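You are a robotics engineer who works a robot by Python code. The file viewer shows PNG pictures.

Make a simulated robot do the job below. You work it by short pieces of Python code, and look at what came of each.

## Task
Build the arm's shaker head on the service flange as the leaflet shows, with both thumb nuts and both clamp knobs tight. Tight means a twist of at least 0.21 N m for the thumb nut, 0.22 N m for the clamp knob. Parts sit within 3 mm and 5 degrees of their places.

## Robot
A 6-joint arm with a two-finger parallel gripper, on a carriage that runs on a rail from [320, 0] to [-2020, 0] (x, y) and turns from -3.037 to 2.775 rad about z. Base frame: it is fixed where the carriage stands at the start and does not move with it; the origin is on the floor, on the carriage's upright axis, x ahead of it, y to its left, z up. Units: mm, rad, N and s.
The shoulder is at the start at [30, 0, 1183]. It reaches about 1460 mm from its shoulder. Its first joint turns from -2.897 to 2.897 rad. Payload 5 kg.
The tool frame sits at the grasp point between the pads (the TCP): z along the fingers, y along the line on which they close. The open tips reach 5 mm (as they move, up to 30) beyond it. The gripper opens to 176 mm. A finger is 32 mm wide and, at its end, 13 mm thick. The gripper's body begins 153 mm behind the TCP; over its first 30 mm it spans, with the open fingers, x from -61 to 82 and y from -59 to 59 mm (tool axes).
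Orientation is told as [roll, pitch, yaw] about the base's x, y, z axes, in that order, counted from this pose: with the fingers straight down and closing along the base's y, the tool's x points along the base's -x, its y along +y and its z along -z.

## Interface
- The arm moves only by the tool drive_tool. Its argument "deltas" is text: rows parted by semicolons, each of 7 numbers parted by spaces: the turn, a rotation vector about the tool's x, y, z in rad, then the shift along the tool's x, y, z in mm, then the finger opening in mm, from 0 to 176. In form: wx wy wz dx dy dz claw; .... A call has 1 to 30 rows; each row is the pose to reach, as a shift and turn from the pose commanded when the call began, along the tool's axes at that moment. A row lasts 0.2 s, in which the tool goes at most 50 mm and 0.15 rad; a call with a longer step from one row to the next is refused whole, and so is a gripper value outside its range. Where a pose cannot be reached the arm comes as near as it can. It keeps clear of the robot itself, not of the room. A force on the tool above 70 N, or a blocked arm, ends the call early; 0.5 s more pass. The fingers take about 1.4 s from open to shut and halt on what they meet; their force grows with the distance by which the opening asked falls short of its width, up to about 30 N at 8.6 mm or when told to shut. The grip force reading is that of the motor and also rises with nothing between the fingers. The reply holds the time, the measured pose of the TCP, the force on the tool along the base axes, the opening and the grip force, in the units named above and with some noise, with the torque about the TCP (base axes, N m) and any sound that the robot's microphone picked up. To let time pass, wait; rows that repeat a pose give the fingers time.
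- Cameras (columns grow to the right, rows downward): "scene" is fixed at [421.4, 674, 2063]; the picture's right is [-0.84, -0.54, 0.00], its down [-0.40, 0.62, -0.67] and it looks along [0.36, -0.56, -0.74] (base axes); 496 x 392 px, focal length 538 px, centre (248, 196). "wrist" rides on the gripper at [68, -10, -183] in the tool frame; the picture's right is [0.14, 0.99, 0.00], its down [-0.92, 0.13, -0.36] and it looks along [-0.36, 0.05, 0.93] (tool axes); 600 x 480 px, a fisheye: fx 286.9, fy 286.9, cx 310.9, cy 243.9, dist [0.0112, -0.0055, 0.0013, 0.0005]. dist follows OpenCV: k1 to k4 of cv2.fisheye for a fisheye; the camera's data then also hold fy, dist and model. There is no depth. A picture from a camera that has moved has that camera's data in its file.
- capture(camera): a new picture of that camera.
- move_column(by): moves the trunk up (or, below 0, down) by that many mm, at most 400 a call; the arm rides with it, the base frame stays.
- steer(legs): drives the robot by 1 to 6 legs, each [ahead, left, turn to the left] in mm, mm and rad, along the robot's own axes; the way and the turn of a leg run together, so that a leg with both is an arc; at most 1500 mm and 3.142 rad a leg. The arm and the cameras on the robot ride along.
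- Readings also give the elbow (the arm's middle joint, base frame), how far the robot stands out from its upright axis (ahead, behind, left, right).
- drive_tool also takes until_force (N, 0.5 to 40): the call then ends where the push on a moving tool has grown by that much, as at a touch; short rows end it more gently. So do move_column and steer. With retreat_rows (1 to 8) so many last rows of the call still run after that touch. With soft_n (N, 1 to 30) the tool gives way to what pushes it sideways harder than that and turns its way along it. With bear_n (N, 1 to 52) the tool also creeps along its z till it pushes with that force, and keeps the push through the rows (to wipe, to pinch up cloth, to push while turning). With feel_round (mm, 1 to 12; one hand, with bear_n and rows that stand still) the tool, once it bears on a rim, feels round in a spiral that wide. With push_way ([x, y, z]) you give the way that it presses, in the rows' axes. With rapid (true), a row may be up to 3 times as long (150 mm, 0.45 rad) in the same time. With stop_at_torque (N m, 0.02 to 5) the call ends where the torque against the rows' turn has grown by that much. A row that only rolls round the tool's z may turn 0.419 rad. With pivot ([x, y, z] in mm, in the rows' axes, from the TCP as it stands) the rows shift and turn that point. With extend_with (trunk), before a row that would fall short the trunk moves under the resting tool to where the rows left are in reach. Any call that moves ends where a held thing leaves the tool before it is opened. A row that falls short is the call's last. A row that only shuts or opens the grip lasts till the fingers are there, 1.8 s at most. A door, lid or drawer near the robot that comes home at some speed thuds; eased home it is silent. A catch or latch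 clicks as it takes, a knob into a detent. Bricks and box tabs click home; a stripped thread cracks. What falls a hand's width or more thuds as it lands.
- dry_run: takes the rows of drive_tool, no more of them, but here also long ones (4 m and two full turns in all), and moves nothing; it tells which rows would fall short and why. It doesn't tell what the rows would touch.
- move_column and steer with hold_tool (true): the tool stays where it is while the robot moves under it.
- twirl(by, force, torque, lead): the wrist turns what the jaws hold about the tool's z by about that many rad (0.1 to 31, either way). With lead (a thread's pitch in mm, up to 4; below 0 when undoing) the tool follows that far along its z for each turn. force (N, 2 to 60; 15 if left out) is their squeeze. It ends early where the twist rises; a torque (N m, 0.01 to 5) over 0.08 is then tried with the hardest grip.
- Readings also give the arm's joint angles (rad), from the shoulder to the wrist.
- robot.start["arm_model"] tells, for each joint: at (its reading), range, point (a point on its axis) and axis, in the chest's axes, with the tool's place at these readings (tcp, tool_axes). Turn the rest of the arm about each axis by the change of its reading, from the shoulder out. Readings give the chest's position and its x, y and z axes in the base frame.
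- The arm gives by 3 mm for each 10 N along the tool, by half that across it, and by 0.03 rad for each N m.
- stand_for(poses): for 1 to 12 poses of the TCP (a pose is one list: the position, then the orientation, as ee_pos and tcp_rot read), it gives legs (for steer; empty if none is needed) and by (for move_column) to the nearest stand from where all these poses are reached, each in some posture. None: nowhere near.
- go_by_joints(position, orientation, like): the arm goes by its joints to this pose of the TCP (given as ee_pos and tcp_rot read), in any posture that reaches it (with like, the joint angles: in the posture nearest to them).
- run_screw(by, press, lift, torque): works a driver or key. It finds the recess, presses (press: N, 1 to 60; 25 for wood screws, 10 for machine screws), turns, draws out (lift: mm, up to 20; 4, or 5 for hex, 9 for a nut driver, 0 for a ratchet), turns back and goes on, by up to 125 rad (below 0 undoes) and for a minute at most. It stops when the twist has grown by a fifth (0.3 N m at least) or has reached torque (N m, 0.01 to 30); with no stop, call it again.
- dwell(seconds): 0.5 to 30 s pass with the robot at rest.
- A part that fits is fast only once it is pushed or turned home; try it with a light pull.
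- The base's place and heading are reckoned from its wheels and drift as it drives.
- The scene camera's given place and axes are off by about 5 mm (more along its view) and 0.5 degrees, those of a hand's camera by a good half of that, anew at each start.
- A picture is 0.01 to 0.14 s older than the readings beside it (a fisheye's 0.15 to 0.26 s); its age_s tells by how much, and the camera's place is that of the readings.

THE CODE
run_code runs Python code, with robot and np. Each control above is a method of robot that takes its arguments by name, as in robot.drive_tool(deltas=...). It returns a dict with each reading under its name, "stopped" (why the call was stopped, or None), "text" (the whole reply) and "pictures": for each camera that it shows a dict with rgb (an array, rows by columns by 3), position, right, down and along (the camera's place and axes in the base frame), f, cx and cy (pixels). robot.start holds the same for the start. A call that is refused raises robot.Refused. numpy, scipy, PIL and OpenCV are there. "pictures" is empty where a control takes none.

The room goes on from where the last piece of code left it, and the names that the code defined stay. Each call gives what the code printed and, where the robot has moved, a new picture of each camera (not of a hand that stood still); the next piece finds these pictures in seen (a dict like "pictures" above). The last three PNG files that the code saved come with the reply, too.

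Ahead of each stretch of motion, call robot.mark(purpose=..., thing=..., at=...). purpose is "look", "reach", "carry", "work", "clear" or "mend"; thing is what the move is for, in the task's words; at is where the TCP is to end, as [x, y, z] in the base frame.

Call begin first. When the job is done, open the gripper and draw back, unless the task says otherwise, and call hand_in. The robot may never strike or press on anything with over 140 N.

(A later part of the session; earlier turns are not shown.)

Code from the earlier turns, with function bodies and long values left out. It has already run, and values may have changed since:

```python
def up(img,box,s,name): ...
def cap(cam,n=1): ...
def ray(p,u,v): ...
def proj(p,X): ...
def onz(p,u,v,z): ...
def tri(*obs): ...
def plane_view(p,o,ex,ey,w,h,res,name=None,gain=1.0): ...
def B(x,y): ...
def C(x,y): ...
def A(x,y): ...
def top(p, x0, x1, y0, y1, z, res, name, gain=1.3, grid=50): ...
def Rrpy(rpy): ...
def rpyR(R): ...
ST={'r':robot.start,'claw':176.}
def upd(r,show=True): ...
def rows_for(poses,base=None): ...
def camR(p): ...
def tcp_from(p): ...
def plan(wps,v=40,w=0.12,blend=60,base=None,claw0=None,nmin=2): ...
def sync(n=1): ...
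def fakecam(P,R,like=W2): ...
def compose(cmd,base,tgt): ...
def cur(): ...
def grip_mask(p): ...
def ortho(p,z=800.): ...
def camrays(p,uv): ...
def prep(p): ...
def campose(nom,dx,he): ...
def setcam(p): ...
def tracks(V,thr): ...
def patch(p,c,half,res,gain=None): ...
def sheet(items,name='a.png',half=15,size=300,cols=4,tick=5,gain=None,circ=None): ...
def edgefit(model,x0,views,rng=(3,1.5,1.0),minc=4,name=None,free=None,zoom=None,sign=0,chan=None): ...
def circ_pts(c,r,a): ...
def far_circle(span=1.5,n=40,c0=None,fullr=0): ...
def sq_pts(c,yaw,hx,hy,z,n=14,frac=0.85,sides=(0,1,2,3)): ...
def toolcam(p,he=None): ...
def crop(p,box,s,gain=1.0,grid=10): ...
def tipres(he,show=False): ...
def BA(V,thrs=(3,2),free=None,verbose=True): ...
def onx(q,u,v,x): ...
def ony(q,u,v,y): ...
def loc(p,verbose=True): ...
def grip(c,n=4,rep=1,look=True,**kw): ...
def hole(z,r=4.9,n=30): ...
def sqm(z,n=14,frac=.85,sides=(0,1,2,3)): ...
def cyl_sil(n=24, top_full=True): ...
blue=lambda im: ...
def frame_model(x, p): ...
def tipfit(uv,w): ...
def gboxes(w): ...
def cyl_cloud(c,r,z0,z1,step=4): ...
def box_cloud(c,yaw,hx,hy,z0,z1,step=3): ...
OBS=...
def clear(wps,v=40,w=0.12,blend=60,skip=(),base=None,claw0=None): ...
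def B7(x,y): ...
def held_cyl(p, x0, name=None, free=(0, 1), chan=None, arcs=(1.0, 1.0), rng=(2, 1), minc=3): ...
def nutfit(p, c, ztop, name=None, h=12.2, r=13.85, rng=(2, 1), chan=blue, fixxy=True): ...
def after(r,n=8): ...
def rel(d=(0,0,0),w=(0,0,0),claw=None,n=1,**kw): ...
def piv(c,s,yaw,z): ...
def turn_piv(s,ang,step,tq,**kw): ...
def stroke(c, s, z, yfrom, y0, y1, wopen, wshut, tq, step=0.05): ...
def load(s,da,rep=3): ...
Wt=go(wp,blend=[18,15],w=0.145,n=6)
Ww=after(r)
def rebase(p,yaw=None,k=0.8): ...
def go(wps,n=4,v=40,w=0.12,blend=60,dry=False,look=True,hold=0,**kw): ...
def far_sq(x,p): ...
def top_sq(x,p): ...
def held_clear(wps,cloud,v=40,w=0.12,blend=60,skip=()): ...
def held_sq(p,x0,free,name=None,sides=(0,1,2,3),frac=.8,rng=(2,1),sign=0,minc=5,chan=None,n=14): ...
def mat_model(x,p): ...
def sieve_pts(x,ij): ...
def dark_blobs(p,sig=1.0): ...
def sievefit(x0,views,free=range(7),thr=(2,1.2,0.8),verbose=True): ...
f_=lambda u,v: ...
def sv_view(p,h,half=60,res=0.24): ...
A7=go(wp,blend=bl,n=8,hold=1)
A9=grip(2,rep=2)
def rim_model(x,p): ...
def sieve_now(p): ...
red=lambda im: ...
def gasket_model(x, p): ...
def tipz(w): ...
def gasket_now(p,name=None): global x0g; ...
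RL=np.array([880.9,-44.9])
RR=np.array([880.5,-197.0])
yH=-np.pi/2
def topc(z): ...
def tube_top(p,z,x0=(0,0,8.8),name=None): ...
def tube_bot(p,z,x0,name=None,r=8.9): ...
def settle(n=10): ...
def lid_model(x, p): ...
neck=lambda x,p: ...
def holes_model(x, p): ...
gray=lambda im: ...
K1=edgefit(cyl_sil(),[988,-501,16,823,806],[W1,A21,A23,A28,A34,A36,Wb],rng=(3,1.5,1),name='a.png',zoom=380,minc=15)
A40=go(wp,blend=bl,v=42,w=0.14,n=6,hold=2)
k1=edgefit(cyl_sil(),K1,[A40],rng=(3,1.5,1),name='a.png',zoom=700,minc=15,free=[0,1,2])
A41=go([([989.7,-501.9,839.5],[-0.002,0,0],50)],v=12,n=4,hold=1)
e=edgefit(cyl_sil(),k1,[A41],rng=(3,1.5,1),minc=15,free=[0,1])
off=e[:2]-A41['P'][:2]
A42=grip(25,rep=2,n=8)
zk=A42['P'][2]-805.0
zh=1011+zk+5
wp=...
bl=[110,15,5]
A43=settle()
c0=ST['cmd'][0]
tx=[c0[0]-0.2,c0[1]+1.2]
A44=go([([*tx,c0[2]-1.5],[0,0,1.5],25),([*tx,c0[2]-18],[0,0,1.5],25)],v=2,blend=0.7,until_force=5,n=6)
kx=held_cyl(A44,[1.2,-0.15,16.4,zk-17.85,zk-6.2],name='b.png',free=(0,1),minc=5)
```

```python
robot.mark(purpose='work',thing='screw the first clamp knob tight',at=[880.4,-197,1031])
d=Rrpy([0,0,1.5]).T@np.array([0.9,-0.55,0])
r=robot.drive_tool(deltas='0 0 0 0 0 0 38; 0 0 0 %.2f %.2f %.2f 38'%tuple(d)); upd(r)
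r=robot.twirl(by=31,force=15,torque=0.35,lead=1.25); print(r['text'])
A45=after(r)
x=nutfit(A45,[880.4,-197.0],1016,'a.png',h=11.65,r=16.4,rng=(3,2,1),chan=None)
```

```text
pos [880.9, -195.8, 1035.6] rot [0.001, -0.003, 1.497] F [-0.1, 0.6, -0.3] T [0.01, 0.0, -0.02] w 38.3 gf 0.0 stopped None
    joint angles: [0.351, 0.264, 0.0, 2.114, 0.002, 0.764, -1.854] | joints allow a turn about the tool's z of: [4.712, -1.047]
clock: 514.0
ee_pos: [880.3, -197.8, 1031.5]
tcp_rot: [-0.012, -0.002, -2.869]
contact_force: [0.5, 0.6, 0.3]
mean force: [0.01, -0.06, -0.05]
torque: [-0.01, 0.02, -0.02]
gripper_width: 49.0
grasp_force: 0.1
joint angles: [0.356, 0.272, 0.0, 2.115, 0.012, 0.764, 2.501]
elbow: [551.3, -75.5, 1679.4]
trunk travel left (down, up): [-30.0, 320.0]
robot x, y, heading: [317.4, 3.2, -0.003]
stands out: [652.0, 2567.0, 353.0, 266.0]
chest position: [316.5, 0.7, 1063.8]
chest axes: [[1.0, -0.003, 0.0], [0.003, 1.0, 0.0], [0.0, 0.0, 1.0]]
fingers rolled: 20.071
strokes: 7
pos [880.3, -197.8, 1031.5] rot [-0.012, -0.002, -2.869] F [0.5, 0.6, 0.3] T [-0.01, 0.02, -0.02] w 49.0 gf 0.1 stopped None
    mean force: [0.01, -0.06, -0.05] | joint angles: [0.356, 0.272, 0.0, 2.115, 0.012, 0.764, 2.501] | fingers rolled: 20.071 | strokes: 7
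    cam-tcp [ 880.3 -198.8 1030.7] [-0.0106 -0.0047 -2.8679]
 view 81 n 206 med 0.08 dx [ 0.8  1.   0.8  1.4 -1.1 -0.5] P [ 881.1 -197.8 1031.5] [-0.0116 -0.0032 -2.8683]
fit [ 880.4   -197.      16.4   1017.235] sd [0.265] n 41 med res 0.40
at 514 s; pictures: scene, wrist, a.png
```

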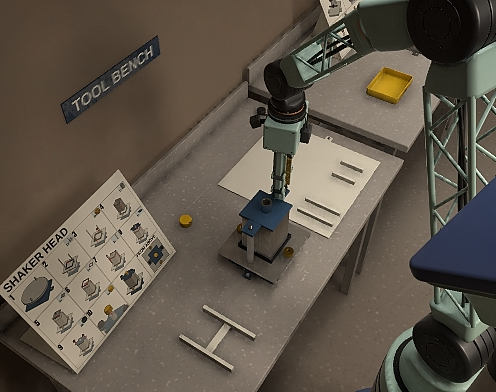

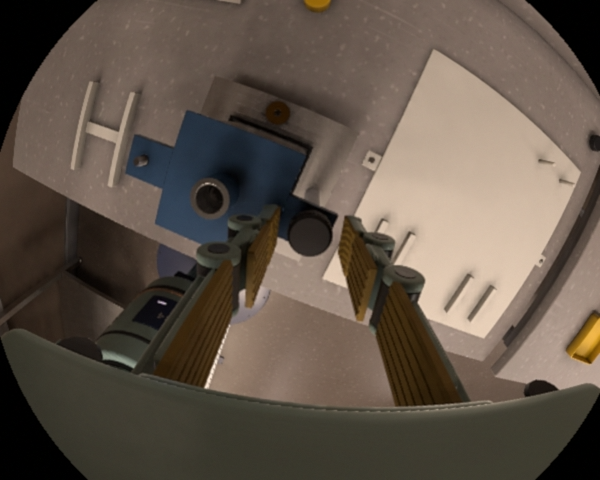

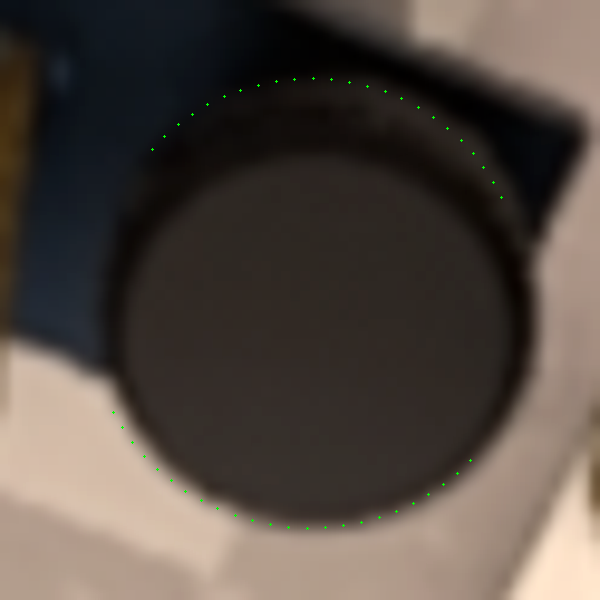

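```python
r=robot.twirl(by=12,force=15,torque=0.35,lead=1.25); print(r['text'])
A46=after(r)
x=nutfit(A46,[880.4,-197.0],1016,'a.png',h=11.65,r=16.4,rng=(3,2,1),chan=None)
```

```text
clock: 545.6
ee_pos: [881.0, -197.0, 1030.4]
tcp_rot: [0.003, 0.015, -1.171]
contact_force: [0.7, -0.8, 0.7]
mean force: [0.24, 0.25, 0.05]
torque: [0.01, -0.02, 0.01]
gripper_width: 49.0
grasp_force: 0.1
joint angles: [0.358, 0.272, 0.0, 2.117, 0.017, 0.761, 0.798]
elbow: [549.5, -76.8, 1676.3]
trunk travel left (down, up): [-30.0, 320.0]
robot x, y, heading: [317.4, 3.2, -0.003]
stands out: [636.0, 2567.0, 353.0, 264.0]
chest position: [316.5, 0.7, 1063.8]
chest axes: [[1.0, -0.003, 0.0], [0.003, 1.0, 0.0], [0.0, 0.0, 1.0]]
fingers rolled: 5.184
strokes: 4
stopped: the twist at the wrist rose to the torque asked for
pos [881.0, -197.0, 1030.4] rot [0.003, 0.015, -1.171] F [0.7, -0.8, 0.7] T [0.01, -0.02, 0.01] w 49.0 gf 0.1 stopped the twist at the wrist rose to the torque asked for
    mean force: [0.24, 0.25, 0.05] | joint angles: [0.358, 0.272, 0.0, 2.117, 0.017, 0.761, 0.798] | fingers rolled: 5.184 | strokes: 4
    cam-tcp [ 881.8 -198.1 1030.2] [ 0.003   0.0136 -1.1702]
 view 82 n 203 med 0.10 dx [-0.8  1.1  0.1  1.8  0.3 -0.2] P [ 881.  -197.  1030.4] [ 0.0035  0.0154 -1.1704]
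fit [ 880.4   -197.      16.4   1016.772] sd [0.276] n 47 med res 0.30
at 546 s; pictures: scene, wrist, a.png
```

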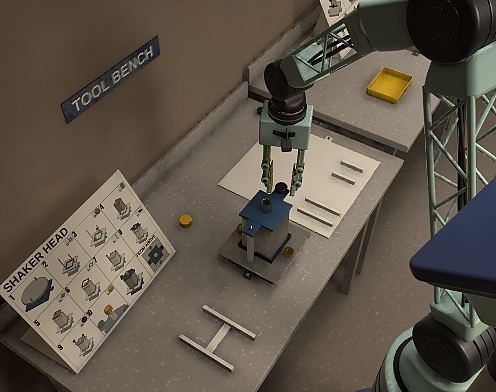

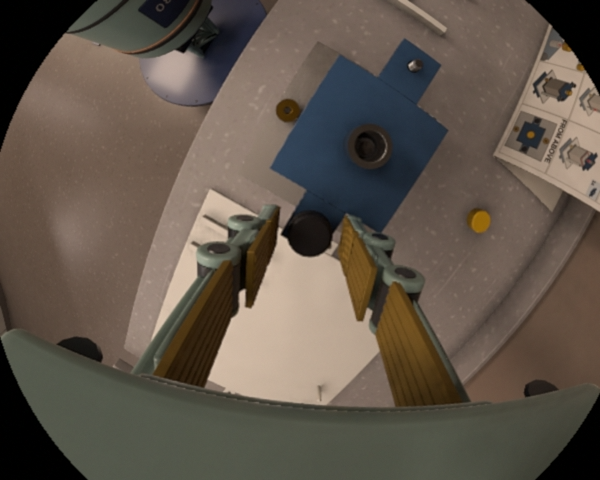

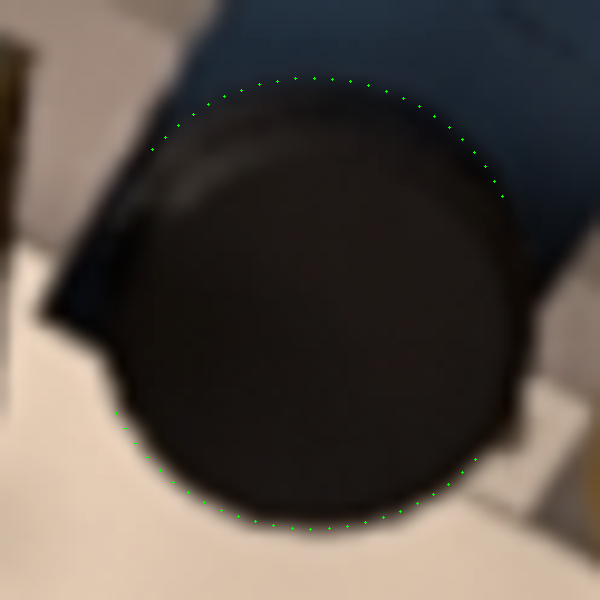

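```python
rebase(A46); ST['claw']=49
OBS['knobR']=cyl_cloud(RR,16.5,998,1018); OBS['splash']=np.array([[1312,y,z] for y in np.arange(-720,-500,8.) for z in (800,830,860,880)]+[[1335,y,z] for y in np.arange(-800,-500,10.) for z in np.arange(880,1300,20.)])
P0=A46['P']
wp=[([P0[0],P0[1],1080],[0,0,-1.17],49),([1200,-630,990],[0,0,-0.1],50),([1222.5,-655.5,930],[0,0,0],50),([1222.5,-655.5,865],[0,0,0],50)]
bl=[22,40,20]
clear(wp,blend=bl,v=42); go(wp,blend=bl,v=42,dry=True)
go(wp+[([1222.5,-655.5,830],[0,0,0],50)],blend=bl+[5],v=42,dry=True)
```

```text
20 rows {'rodR': (np.float64(20.5), 'row', 0, 'box', 3), 'can': (np.float64(12.8), 'row', 0, 'box', 0), 'spR': (np.float64(19.2), 'row', 0, 'box', 3), 'lid': (np.float64(5.3), 'row', 0, 'box', 3), 'neck': (np.float64(37.0), 'row', 0, 'box', 1), 'knobR': (np.float64(7.5), 'row', 1, 'box', 3), 'splash': (np.float64(44.5), 'row', 17, 'box', 7)}
20 every row is in reach
21 every row is in reach
at 546 s; pictures: scene, wrist
```

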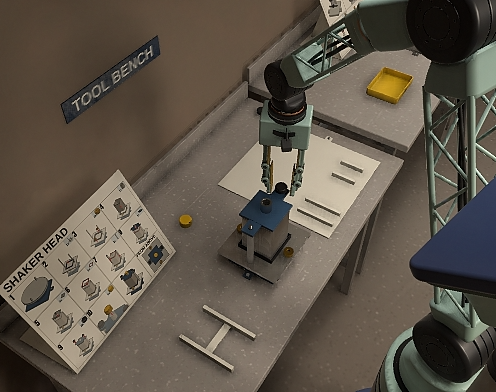

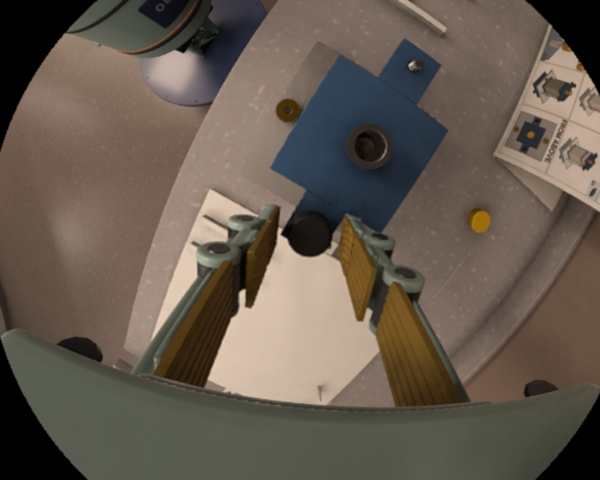

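```python
wp=[([P0[0],P0[1],1080],[0,0,-1.17],49),([1190,-630,935],[0,0,-0.1],50),([1222.5,-655.5,885],[0,0,0],50),([1222.5,-655.5,863],[0,0,0],50)]
bl=[22,30,12]
clear(wp,blend=bl,v=40)
robot.mark(purpose='reach',thing='second clamp knob',at=[1222.5,-655,833])
A47=go(wp,blend=bl,v=40,n=1,look=False)
A47=settle()
k2=edgefit(cyl_sil(),[1222.5,-655,16.4,817.25,805.6],[A47],rng=(4,2,1),name='a.png',zoom=700,minc=12,free=[0,1,2]); print(A47['P']-ST['cmd'][0])
```

```text
20 rows {'rodR': (np.float64(20.5), 'row', 0, 'box', 3), 'can': (np.float64(12.7), 'row', 0, 'box', 0), 'spR': (np.float64(19.1), 'row', 0, 'box', 3), 'lid': (np.float64(5.1), 'row', 0, 'box', 3), 'neck': (np.float64(37.0), 'row', 0, 'box', 1), 'knobR': (np.float64(7.5), 'row', 0, 'box', 3), 'splash': (np.float64(44.5), 'row', 19, 'box', 7)}
pos [1222.3, -655.2, 859.5] rot [0.006, 0.005, -0.001] F [0.7, -1.1, -0.2] T [-0.01, 0.0, 0.01] w 49.0 gf 0.0 stopped None
    joint angles: [0.641, 1.223, 0.0, 0.545, 0.0, 1.381, -0.642] | joints allow a turn about the tool's z of: [3.665, -2.269]
    cam-tcp [1221.1 -654.7  859.9] [ 0.0064  0.0075 -0.0002]
pos [1222.3, -655.1, 859.9] rot [0.004, 0.004, -0.001] F [-0.3, 0.7, 0.7] T [0.02, 0.01, 0.0] w 49.0 gf 0.0 stopped None
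    mean force: [-0.28, 0.1, 0.0] | joint angles: [0.641, 1.22, 0.0, 0.552, 0.0, 1.374, -0.642]
    cam-tcp [1221.5 -655.4  860.9] [ 0.0044  0.0038 -0.    ]
 view 83 n 68 med 0.10 dx [-1.2 -1.1 -0.4  0.1 -0.4  0.2] P [1220.3 -656.5  860.5] [0.0045 0.0034 0.0002]
fit [1222.144 -655.068   16.522  817.25   805.6  ] sd [0.069 0.071 0.05 ] n 48 med res 0.10
[-2.20073707 -0.96407926 -2.49570756]
at 551 s; pictures: scene, wrist, a.png
```

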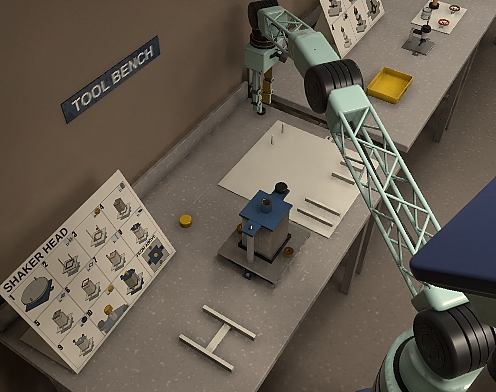

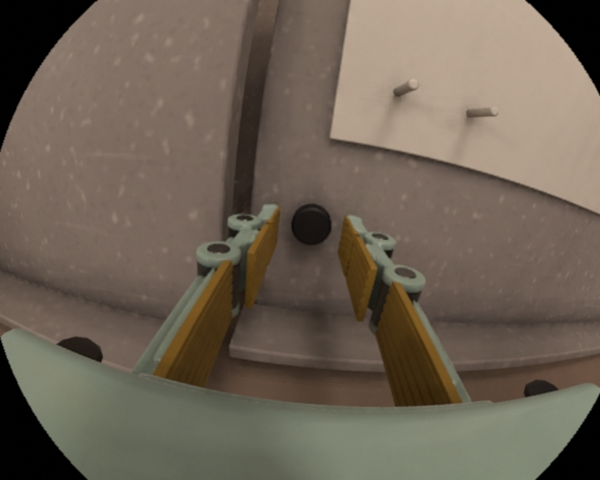

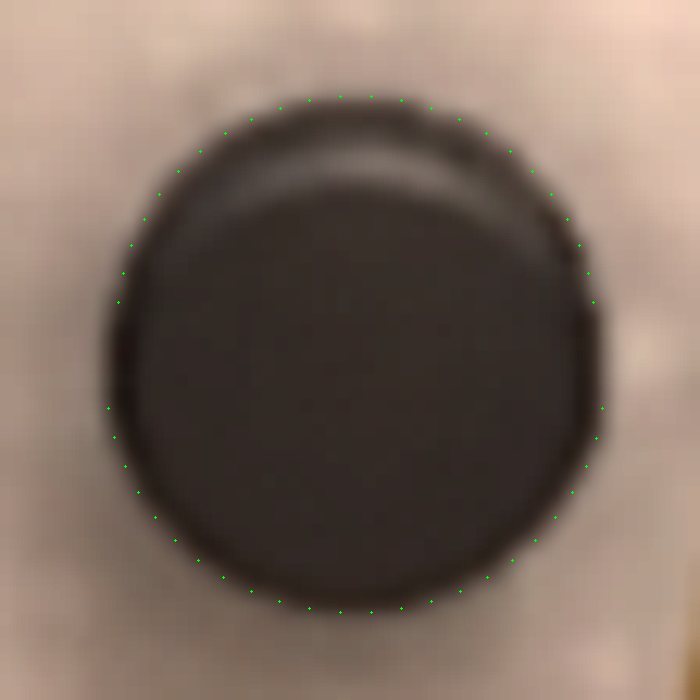

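```python
rebase(A47,k=0.9)
A48=go([([1222.1,-655.1,833.6],[0,0,0],49)],v=11,n=4,hold=1)
e=edgefit(cyl_sil(),k2,[A48],rng=(3,1.5,1),minc=12,free=[0,1]); off=e[:2]-A48['P'][:2]; print('knob - tcp',off)
assert np.abs(off).max()<2.5
A49=grip(25,rep=2,n=8); loc(A49); zk=A49['P'][2]-799.4
assert 29<ST['r']['gripper_width']<35
kx=held_cyl(A49,[0,0,16.4,zk-17.85,zk-6.2],free=(0,1),minc=10)
robot.mark(purpose='carry',thing='second clamp knob onto its rod',at=[881,-45,1038])
zh=1011+zk+5
wp=[([1220,-653,885],[0,0,0],25),([1120,-480,1020],[0,0,0.5],25),([930,-60,zh+30],[0,0,1.45],25),([881,-45,zh+14],[0,0,1.5],25),([881,-45,zh],[0,0,1.5],25)]
bl=[25,80,25,7]
clear(wp,blend=bl,claw0=32,v=42); held_clear(wp,cyl_cloud([0,0],16.5,zk-20,zk),blend=bl,v=42)
A50=go(wp,blend=bl,v=42,n=1,look=False)
A50=settle()
kx=held_cyl(A50,[kx[0],kx[1],16.4,zk-17.85,zk-6.2],name='b.png',free=(0,1),minc=5)
kb=A50['P']+A50['R']@[kx[0],kx[1],zk]; print(kb)
```

```text
pos [1224.4, -654.7, 835.1] rot [-0.003, 0.0, -0.002] F [1.0, 0.6, 0.2] T [0.04, 0.02, -0.02] w 49.0 gf 0.1 stopped None
    joint angles: [0.637, 1.227, 0.0, 0.592, -0.003, 1.321, -0.639] | joints allow a turn about the tool's z of: [3.491, -2.269]
    cam-tcp [1224.3 -654.1  833.8] [-0.0021  0.0011 -0.0011]
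 view 84 n 64 med 0.11 dx [-2.5 -0.7  1.4  1.3 -0.2  0.9] P [1221.8 -654.8  835.2] [-0.0008  0.0009 -0.0002]
fit [1222.054 -655.052   16.522  817.25   805.6  ] sd [0.069 0.07 ] n 48 med res 0.11
knob - tcp [ 0.26068361 -0.24508631]
pos [1224.4, -654.7, 835.2] rot [-0.003, 0.0, -0.002] F [0.3, 0.1, 0.6] T [0.0, 0.02, -0.02] w 34.1 gf 23.8 stopped None
    mean force: [-0.22, -0.03, -0.1] | joint angles: [0.637, 1.227, 0.0, 0.592, -0.003, 1.321, -0.639] | joints allow a turn about the tool's z of: [3.491, -2.269]
    cam-tcp [1224.3 -654.1  833.8] [-0.0022  0.001  -0.0011]
 view 85 n 68 med 0.11 dx [-2.3 -1.   0.4  0.6 -1.3  0.7] P [1222.1 -655.   834.2] [-0.0016 -0.0003 -0.0004]
fit [5.2000e-02 1.3000e-02 1.6400e+01 1.6921e+01 2.8571e+01] sd [0.075 0.124] n 37 med res 0.18
  bottom in base [1222.01 -655.07  805.6 ]
22 rows {'rodL': (np.float64(13.4), 'row', 21, 'box', 0), 'can': (np.float64(32.9), 'row', 21, 'box', 3), 'spL': (np.float64(30.8), 'row', 21, 'box', 0), 'lid': (np.float64(23.6), 'row', 21, 'box', 0), 'neck': (np.float64(30.8), 'row', 18, 'box', 0), 'knobR': (np.float64(58.4), 'row', 16, 'box', 0), 'splash': (np.float64(45.0), 'row', 0, 'box', 7)}
held {'rodL': (np.float64(13.0), 21), 'can': (np.float64(28.2), 21), 'spL': (np.float64(26.1), 21), 'lid': (np.float64(18.0), 21), 'neck': (np.float64(40.5), 18)}
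pos [882.7, -43.4, 1051.0] rot [0.003, 0.004, 1.496] F [0.9, 0.5, -0.8] T [0.05, 0.04, -0.02] w 34.1 gf 24.0 stopped None
    joint angles: [0.077, 0.208, 0.0, 2.161, -0.003, 0.777, -1.573] | joints allow a turn about the tool's z of: [4.538, -1.396]
    cam-tcp [ 882.5  -44.1 1050. ] [0.0043 0.0048 1.4967]
pos [882.8, -43.3, 1051.5] rot [0.002, 0.003, 1.494] F [-0.1, 0.3, 0.1] T [0.0, -0.02, -0.01] w 34.1 gf 23.7 stopped None
    mean force: [0.05, -0.04, -0.22] | joint angles: [0.075, 0.208, 0.0, 2.161, -0.005, 0.775, -1.569]
    cam-tcp [ 881.2  -45.  1051.2] [0.0039 0.0047 1.4952]
 view 86 n 216 med 0.11 dx [ 1.1  0.7 -0.1  1.2 -1.2  0.7] P [ 882.2  -44.4 1051.1] [0.0028 0.0034 1.4959]
fit [ 0.047 -0.084 16.4   16.921 28.571] sd [0.077 0.111] n 37 med res 0.20
  bottom in base [ 882.24  -44.52 1022.53]
[ 882.21959225  -44.54487172 1016.32868486]
at 558 s; pictures: scene, wrist, b.png
```

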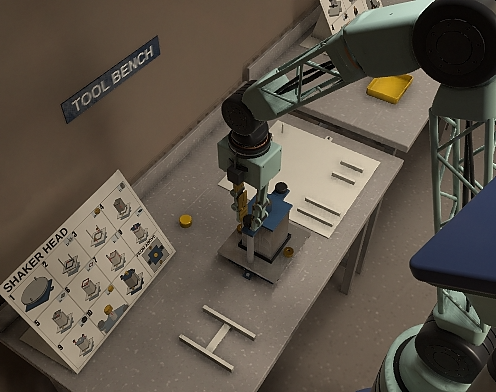

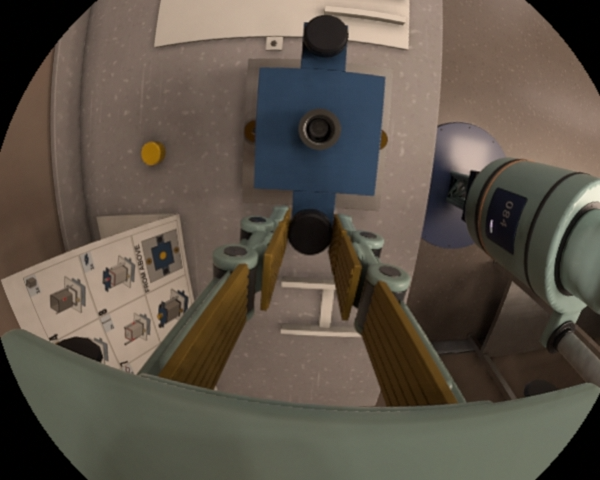

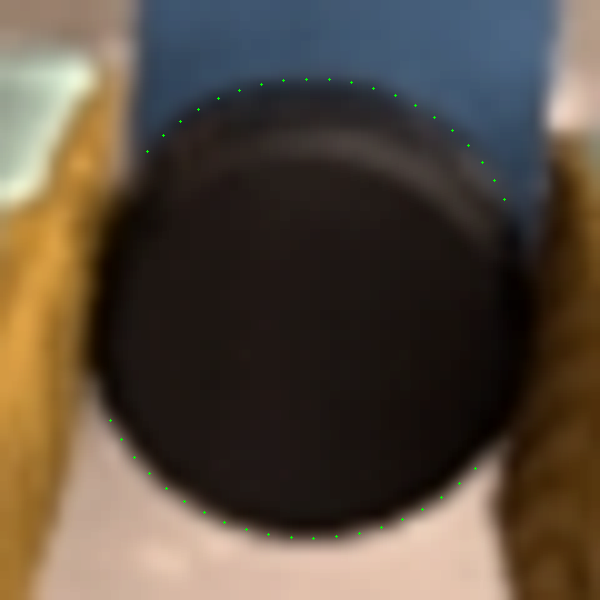

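```python
print(ST['cmd'], ST['claw'], ST['yaw'], RL, zk)
print(A50['P'], rpyR(A50['R']) if callable(rpyR) else None)
import inspect
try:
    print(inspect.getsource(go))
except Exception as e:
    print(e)
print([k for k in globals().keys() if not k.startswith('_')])
```

```text
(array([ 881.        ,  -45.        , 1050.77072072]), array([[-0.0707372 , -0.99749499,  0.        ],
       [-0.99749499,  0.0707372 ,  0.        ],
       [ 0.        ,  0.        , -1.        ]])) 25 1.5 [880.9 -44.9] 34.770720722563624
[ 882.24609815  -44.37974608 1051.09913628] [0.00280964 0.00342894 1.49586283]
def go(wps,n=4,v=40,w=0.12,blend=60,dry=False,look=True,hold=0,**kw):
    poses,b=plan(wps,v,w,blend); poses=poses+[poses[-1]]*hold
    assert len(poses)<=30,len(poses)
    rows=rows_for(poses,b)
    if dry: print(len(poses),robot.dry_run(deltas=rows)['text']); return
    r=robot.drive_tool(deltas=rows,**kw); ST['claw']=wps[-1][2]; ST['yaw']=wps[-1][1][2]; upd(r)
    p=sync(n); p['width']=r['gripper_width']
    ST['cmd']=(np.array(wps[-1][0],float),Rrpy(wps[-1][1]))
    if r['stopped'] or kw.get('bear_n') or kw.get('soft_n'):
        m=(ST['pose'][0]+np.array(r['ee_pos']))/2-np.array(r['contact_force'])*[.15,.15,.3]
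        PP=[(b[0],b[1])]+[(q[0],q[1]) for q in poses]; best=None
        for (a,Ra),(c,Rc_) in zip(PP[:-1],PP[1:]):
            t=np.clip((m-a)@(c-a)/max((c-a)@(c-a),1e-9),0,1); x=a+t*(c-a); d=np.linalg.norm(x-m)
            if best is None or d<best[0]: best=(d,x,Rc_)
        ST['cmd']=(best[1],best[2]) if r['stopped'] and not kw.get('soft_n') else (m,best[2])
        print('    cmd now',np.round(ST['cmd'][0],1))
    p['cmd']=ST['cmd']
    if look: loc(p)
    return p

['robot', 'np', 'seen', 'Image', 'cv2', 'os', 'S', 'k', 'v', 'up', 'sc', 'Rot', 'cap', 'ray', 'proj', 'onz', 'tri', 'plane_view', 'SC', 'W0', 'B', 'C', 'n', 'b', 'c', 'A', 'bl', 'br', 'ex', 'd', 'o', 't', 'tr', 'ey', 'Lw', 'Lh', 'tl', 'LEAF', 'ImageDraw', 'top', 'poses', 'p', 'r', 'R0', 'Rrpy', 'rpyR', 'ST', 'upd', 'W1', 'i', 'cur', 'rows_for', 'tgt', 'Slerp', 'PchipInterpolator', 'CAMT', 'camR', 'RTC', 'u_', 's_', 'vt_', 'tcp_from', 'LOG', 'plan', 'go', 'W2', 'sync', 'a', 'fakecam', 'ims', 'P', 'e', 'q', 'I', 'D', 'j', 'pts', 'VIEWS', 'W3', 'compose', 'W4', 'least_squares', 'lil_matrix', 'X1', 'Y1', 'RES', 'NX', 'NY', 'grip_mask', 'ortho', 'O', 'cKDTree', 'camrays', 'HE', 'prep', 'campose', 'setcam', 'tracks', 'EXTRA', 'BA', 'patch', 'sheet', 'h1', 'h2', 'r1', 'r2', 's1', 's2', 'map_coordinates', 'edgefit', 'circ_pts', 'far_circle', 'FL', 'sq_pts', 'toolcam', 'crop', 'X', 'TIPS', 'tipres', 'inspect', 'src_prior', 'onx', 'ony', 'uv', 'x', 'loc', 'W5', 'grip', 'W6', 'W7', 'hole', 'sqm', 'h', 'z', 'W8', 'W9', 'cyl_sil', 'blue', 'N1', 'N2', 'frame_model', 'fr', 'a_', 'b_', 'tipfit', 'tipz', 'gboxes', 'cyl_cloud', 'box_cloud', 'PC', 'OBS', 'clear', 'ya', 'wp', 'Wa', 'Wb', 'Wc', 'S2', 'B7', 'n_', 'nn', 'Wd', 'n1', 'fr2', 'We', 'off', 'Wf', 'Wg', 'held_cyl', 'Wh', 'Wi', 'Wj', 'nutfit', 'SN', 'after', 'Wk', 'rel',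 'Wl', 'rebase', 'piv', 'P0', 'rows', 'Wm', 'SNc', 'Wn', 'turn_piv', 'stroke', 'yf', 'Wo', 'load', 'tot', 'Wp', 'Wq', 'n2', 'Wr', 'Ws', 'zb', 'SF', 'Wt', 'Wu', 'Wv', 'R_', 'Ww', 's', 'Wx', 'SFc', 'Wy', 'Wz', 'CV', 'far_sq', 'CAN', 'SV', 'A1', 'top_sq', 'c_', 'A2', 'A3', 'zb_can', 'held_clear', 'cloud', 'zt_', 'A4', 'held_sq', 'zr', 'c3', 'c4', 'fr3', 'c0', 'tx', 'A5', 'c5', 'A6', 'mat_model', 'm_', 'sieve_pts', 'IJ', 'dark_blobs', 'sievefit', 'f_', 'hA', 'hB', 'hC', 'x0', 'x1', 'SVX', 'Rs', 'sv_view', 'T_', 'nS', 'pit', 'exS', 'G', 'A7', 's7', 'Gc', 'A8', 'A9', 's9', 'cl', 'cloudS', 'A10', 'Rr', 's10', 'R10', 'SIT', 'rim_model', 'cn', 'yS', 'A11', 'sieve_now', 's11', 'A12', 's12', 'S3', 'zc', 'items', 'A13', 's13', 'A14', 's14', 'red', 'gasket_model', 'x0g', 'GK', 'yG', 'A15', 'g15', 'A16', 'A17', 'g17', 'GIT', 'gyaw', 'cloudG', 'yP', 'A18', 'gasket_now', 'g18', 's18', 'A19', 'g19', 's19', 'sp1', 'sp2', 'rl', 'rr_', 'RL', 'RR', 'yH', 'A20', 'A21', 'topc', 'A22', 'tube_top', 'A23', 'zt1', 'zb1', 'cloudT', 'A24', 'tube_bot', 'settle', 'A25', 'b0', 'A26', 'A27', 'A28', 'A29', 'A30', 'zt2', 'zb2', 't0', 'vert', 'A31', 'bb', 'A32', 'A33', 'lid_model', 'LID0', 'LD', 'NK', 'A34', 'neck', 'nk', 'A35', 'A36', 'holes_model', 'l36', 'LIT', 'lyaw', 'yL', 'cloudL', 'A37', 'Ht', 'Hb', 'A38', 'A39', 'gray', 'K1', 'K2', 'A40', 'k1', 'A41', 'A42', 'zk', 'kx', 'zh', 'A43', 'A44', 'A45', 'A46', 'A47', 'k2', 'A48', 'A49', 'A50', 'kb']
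at 558 s; pictures: none, as the robot has not moved
```

```python
tx=np.array([881.0,-45.0])+np.array([-1.2,-0.45])
c0=ST['cmd'][0].copy()
robot.mark(purpose='carry',thing='second clamp knob',at=[float(tx[0]),float(tx[1]),float(c0[2]-13)])
A51=go([([*tx,c0[2]-1.5],[0,0,1.5],25),([*tx,c0[2]-19],[0,0,1.5],25)],v=2,blend=0.7,until_force=5)
print(A51['P'],A51['P'][2]-zk)
```

```text
pos [880.8, -43.7, 1039.2] rot [0.004, 0.005, 1.494] F [-1.3, -1.3, 0.9] T [-0.04, 0.07, -0.01] w 34.1 gf 24.3 stopped stopped in row 9: the force on the tool changed by as much as was asked; the commanded pose now lies on the row's line, as far along as the tool got
    joint angles: [0.077, 0.218, 0.0, 2.175, -0.009, 0.752, -1.567] | joints allow a turn about the tool's z of: [4.538, -1.396]
    cam-tcp [ 879.8  -45.6 1039.8] [0.0072 0.007  1.4947]
    cmd now [ 879.8  -45.4 1039.2]
 view 87 n 218 med 0.12 dx [ 0.6  0.5 -1.2  2.7 -2.4  0.6] P [ 880.4  -45.1 1038.6] [0.005  0.0041 1.4953]
[ 880.36998549  -45.08866688 1038.63802039] 1003.8672996639594
at 560 s; pictures: scene, wrist
```

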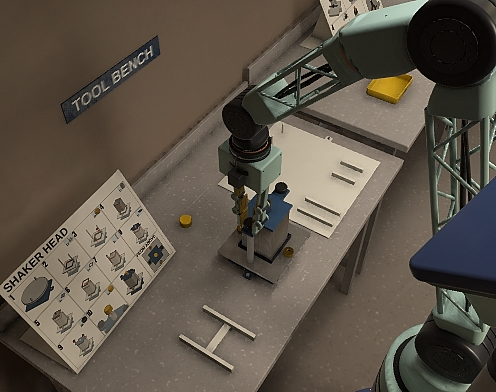

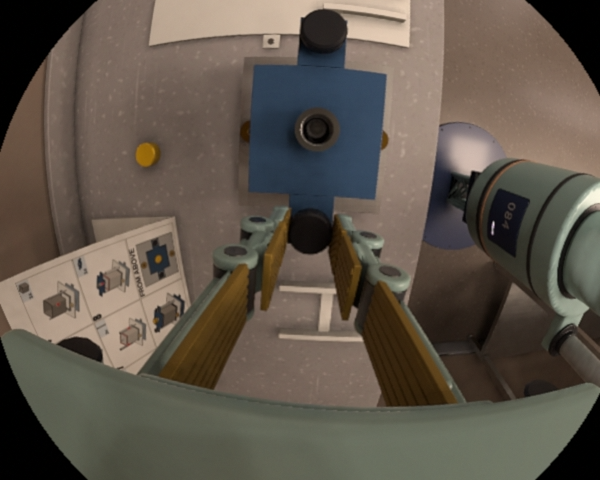

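```python
robot.mark(purpose='work',thing='second clamp knob',at=[880.5,-45.1,1034.0])
r=robot.twirl(by=31,force=15,torque=0.35,lead=1.25)
print(r['text'])
A52=after(r)
```

```text
clock: 619.7
ee_pos: [880.5, -45.1, 1035.8]
tcp_rot: [0.002, -0.004, -2.697]
contact_force: [0.3, 0.3, -0.7]
mean force: [0.15, -0.23, -0.02]
torque: [0.04, -0.01, -0.04]
gripper_width: 51.1
grasp_force: 0.0
joint angles: [0.079, 0.223, 0.0, 2.182, -0.005, 0.738, 2.618]
elbow: [532.2, -15.9, 1686.6]
trunk travel left (down, up): [-30.0, 320.0]
robot x, y, heading: [317.4, 3.2, -0.003]
stands out: [645.0, 2567.0, 353.0, 247.0]
chest position: [316.5, 0.7, 1063.8]
chest axes: [[1.0, -0.003, 0.0], [0.003, 1.0, 0.0], [0.0, 0.0, 1.0]]
fingers rolled: 19.897
strokes: 7
pos [880.5, -45.1, 1035.8] rot [0.002, -0.004, -2.697] F [0.3, 0.3, -0.7] T [0.04, -0.01, -0.04] w 51.1 gf 0.0 stopped None
    mean force: [0.15, -0.23, -0.02] | joint angles: [0.079, 0.223, 0.0, 2.182, -0.005, 0.738, 2.618] | fingers rolled: 19.897 | strokes: 7
    cam-tcp [ 880.9  -45.9 1033.5] [ 2.3000e-03 -3.3000e-03 -2.6955e+00]
 view 88 n 317 med 0.08 dx [ 0.7  0.6  1.1 -0.1 -1.  -0.2] P [ 881.6  -45.3 1034.5] [ 2.9000e-03 -2.5000e-03 -2.6957e+00]
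at 620 s; pictures: scene, wrist
```

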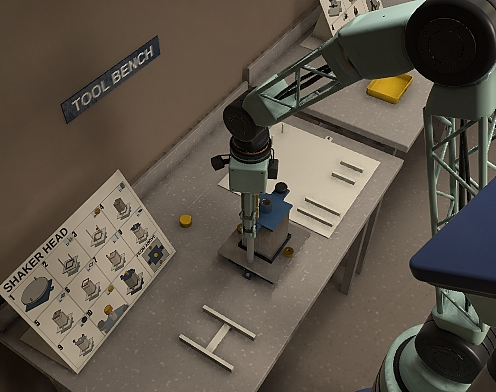

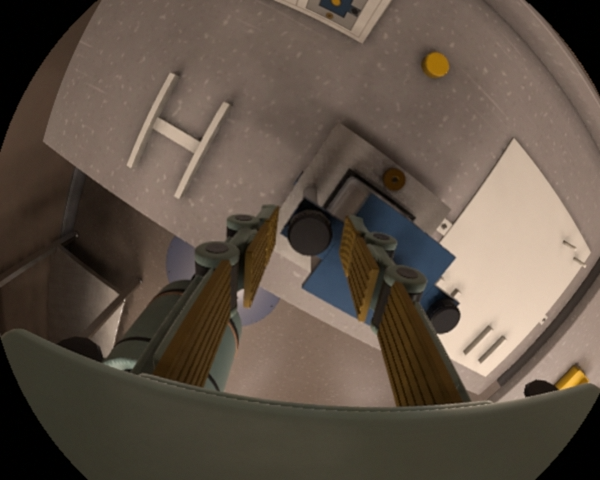

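```python
r=robot.twirl(by=12,force=15,torque=0.35,lead=1.25)
print(r['text'])
A53=after(r)
```

```text
clock: 669.6
ee_pos: [879.2, -44.4, 1033.2]
tcp_rot: [0.002, 0.006, 1.313]
contact_force: [0.4, -0.5, -0.3]
mean force: [0.02, 0.05, 0.06]
torque: [0.0, 0.0, 0.03]
gripper_width: 50.4
grasp_force: 0.1
joint angles: [0.079, 0.225, 0.0, 2.185, -0.007, 0.731, -1.389]
elbow: [533.8, -15.4, 1685.3]
trunk travel left (down, up): [-30.0, 320.0]
robot x, y, heading: [317.4, 3.2, -0.003]
stands out: [632.0, 2567.0, 353.0, 247.0]
chest position: [316.5, 0.7, 1063.8]
chest axes: [[1.0, -0.003, 0.0], [0.003, 1.0, 0.0], [0.0, 0.0, 1.0]]
fingers rolled: 7.453
strokes: 6
stopped: the twist at the wrist rose to the torque asked for
pos [879.2, -44.4, 1033.2] rot [0.002, 0.006, 1.313] F [0.4, -0.5, -0.3] T [0.0, 0.0, 0.03] w 50.4 gf 0.1 stopped the twist at the wrist rose to the torque asked for
    mean force: [0.02, 0.05, 0.06] | joint angles: [0.079, 0.225, 0.0, 2.185, -0.007, 0.731, -1.389] | fingers rolled: 7.453 | strokes: 6
    cam-tcp [ 879.9  -46.1 1032.2] [0.0023 0.0055 1.3136]
 view 89 n 230 med 0.11 dx [ 0.3  0.4  0.3  0.7 -0.6  0.8] P [ 880.1  -45.7 1032.5] [0.0019 0.0047 1.3144]
at 670 s; pictures: scene, wrist
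```

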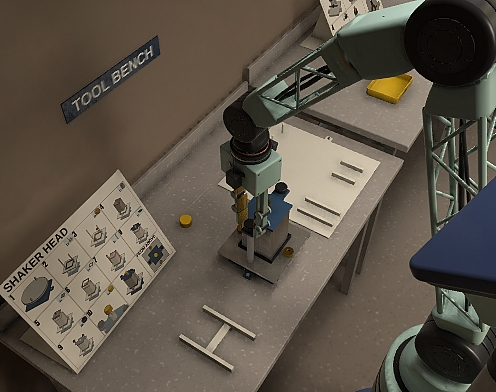

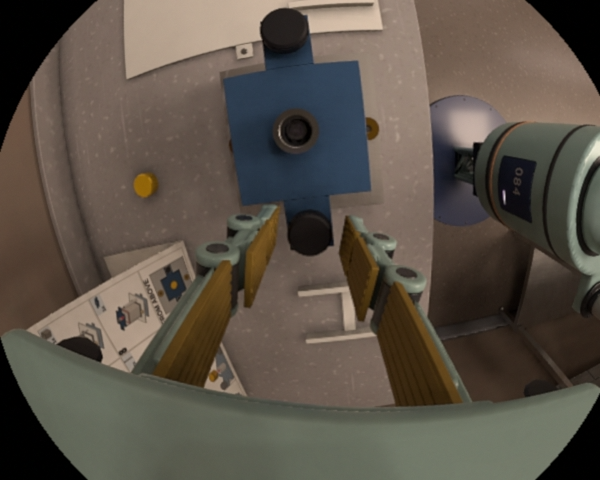

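```python
print(list(OBS.keys()))
print(nutfit(A53,RL,1016,h=11.65,r=16.4,chan=None))
print(nutfit(A53,RR,1016,h=11.65,r=16.4,chan=None))
```

```text
['rodR', 'rodL', 'plate', 'frame', 'nut1', 'nut2', 'can', 'cap', 'spL', 'spR', 'lid', 'neck', 'peg1', 'peg2', 'knobR', 'splash']
fit [ 880.9    -44.9     16.4   1014.865] sd [0.316] n 45 med res 0.39
[ 880.9         -44.9          16.4        1014.86461052]
fit [ 880.5   -197.      16.4   1017.614] sd [0.221] n 24 med res 0.06
[ 880.5        -197.           16.4        1017.61438024]
at 670 s; pictures: none, as the robot has not moved
```

```python
print(nutfit(A53,RL,1016,h=11.65,r=16.4,chan=None,fixxy=False,name='k2.png'))
for nm in ['A7','A9','Wt','Ww','A50','A51','A52','A53','A47','A46','A45']:
    p=globals()[nm]; print(nm,np.round(p['position']),np.round(proj(p,np.array([[1135,-90,815.]])),1))
CP=edgefit(cyl_sil(),[1135,-90,17.5,820,800],[A7,A9,Wt,Ww,A50,A52,A53],rng=(3,2,1),chan=blue,name='cap.png')
nk2=edgefit(neck,[881,-121,1026.5,15],[A50,A51,A53,A47,A46],rng=(2,1),name='neck.png')
```

```text
fit [ 880.328  -45.943   16.4   1017.659] sd [0.089 0.205 0.582] n 45 med res 0.10
[ 880.32818677  -45.94298428   16.4        1017.6586578 ]
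A7 [ 949. -102. 1078.] [[294.8 339.3]]
A9 [ 943. -102. 1042.] [[295.  363.6]]
Wt [ 960. -191. 1095.] [[151.5 228.9]]
Ww [ 954.  -47. 1083.] [[480.4 205.2]]
A50 [ 885. -114. 1234.] [[153.3 153.3]]
A51 [ 884. -114. 1222.] [[147.9 154.6]]
A52 [ 941.   -8. 1217.] [[434.4  65.7]]
A53 [ 870. -114. 1216.] [[145.9 185. ]]
A47 [1152. -665. 1043.] [[652.7 230. ]]
A46 [ 847. -139. 1214.] [[478.7 219.1]]
A45 [ 947. -174. 1214.] [[314.8  -0.9]]
fit [1139.162  -90.404   18.032  816.471  799.33 ] sd [0.288 0.07  0.121 0.472 0.476] n 287 med res 0.20
fit [ 880.208 -120.55  1029.937   14.712] sd [0.039 0.041 0.588 0.05 ] n 123 med res 0.13
code16:31: RuntimeWarning: invalid value encountered in divide
  I=Image.fromarray(np.clip(A_*230/np.percentile(A_,99.5),0,255).astype(np.uint8)); D=ImageDraw.Draw(I); k=sz/(2*h)
code16:31: RuntimeWarning: invalid value encountered in cast
  I=Image.fromarray(np.clip(A_*230/np.percentile(A_,99.5),0,255).astype(np.uint8)); D=ImageDraw.Draw(I); k=sz/(2*h)
at 670 s; pictures: k2.png, cap.png, neck.png
```

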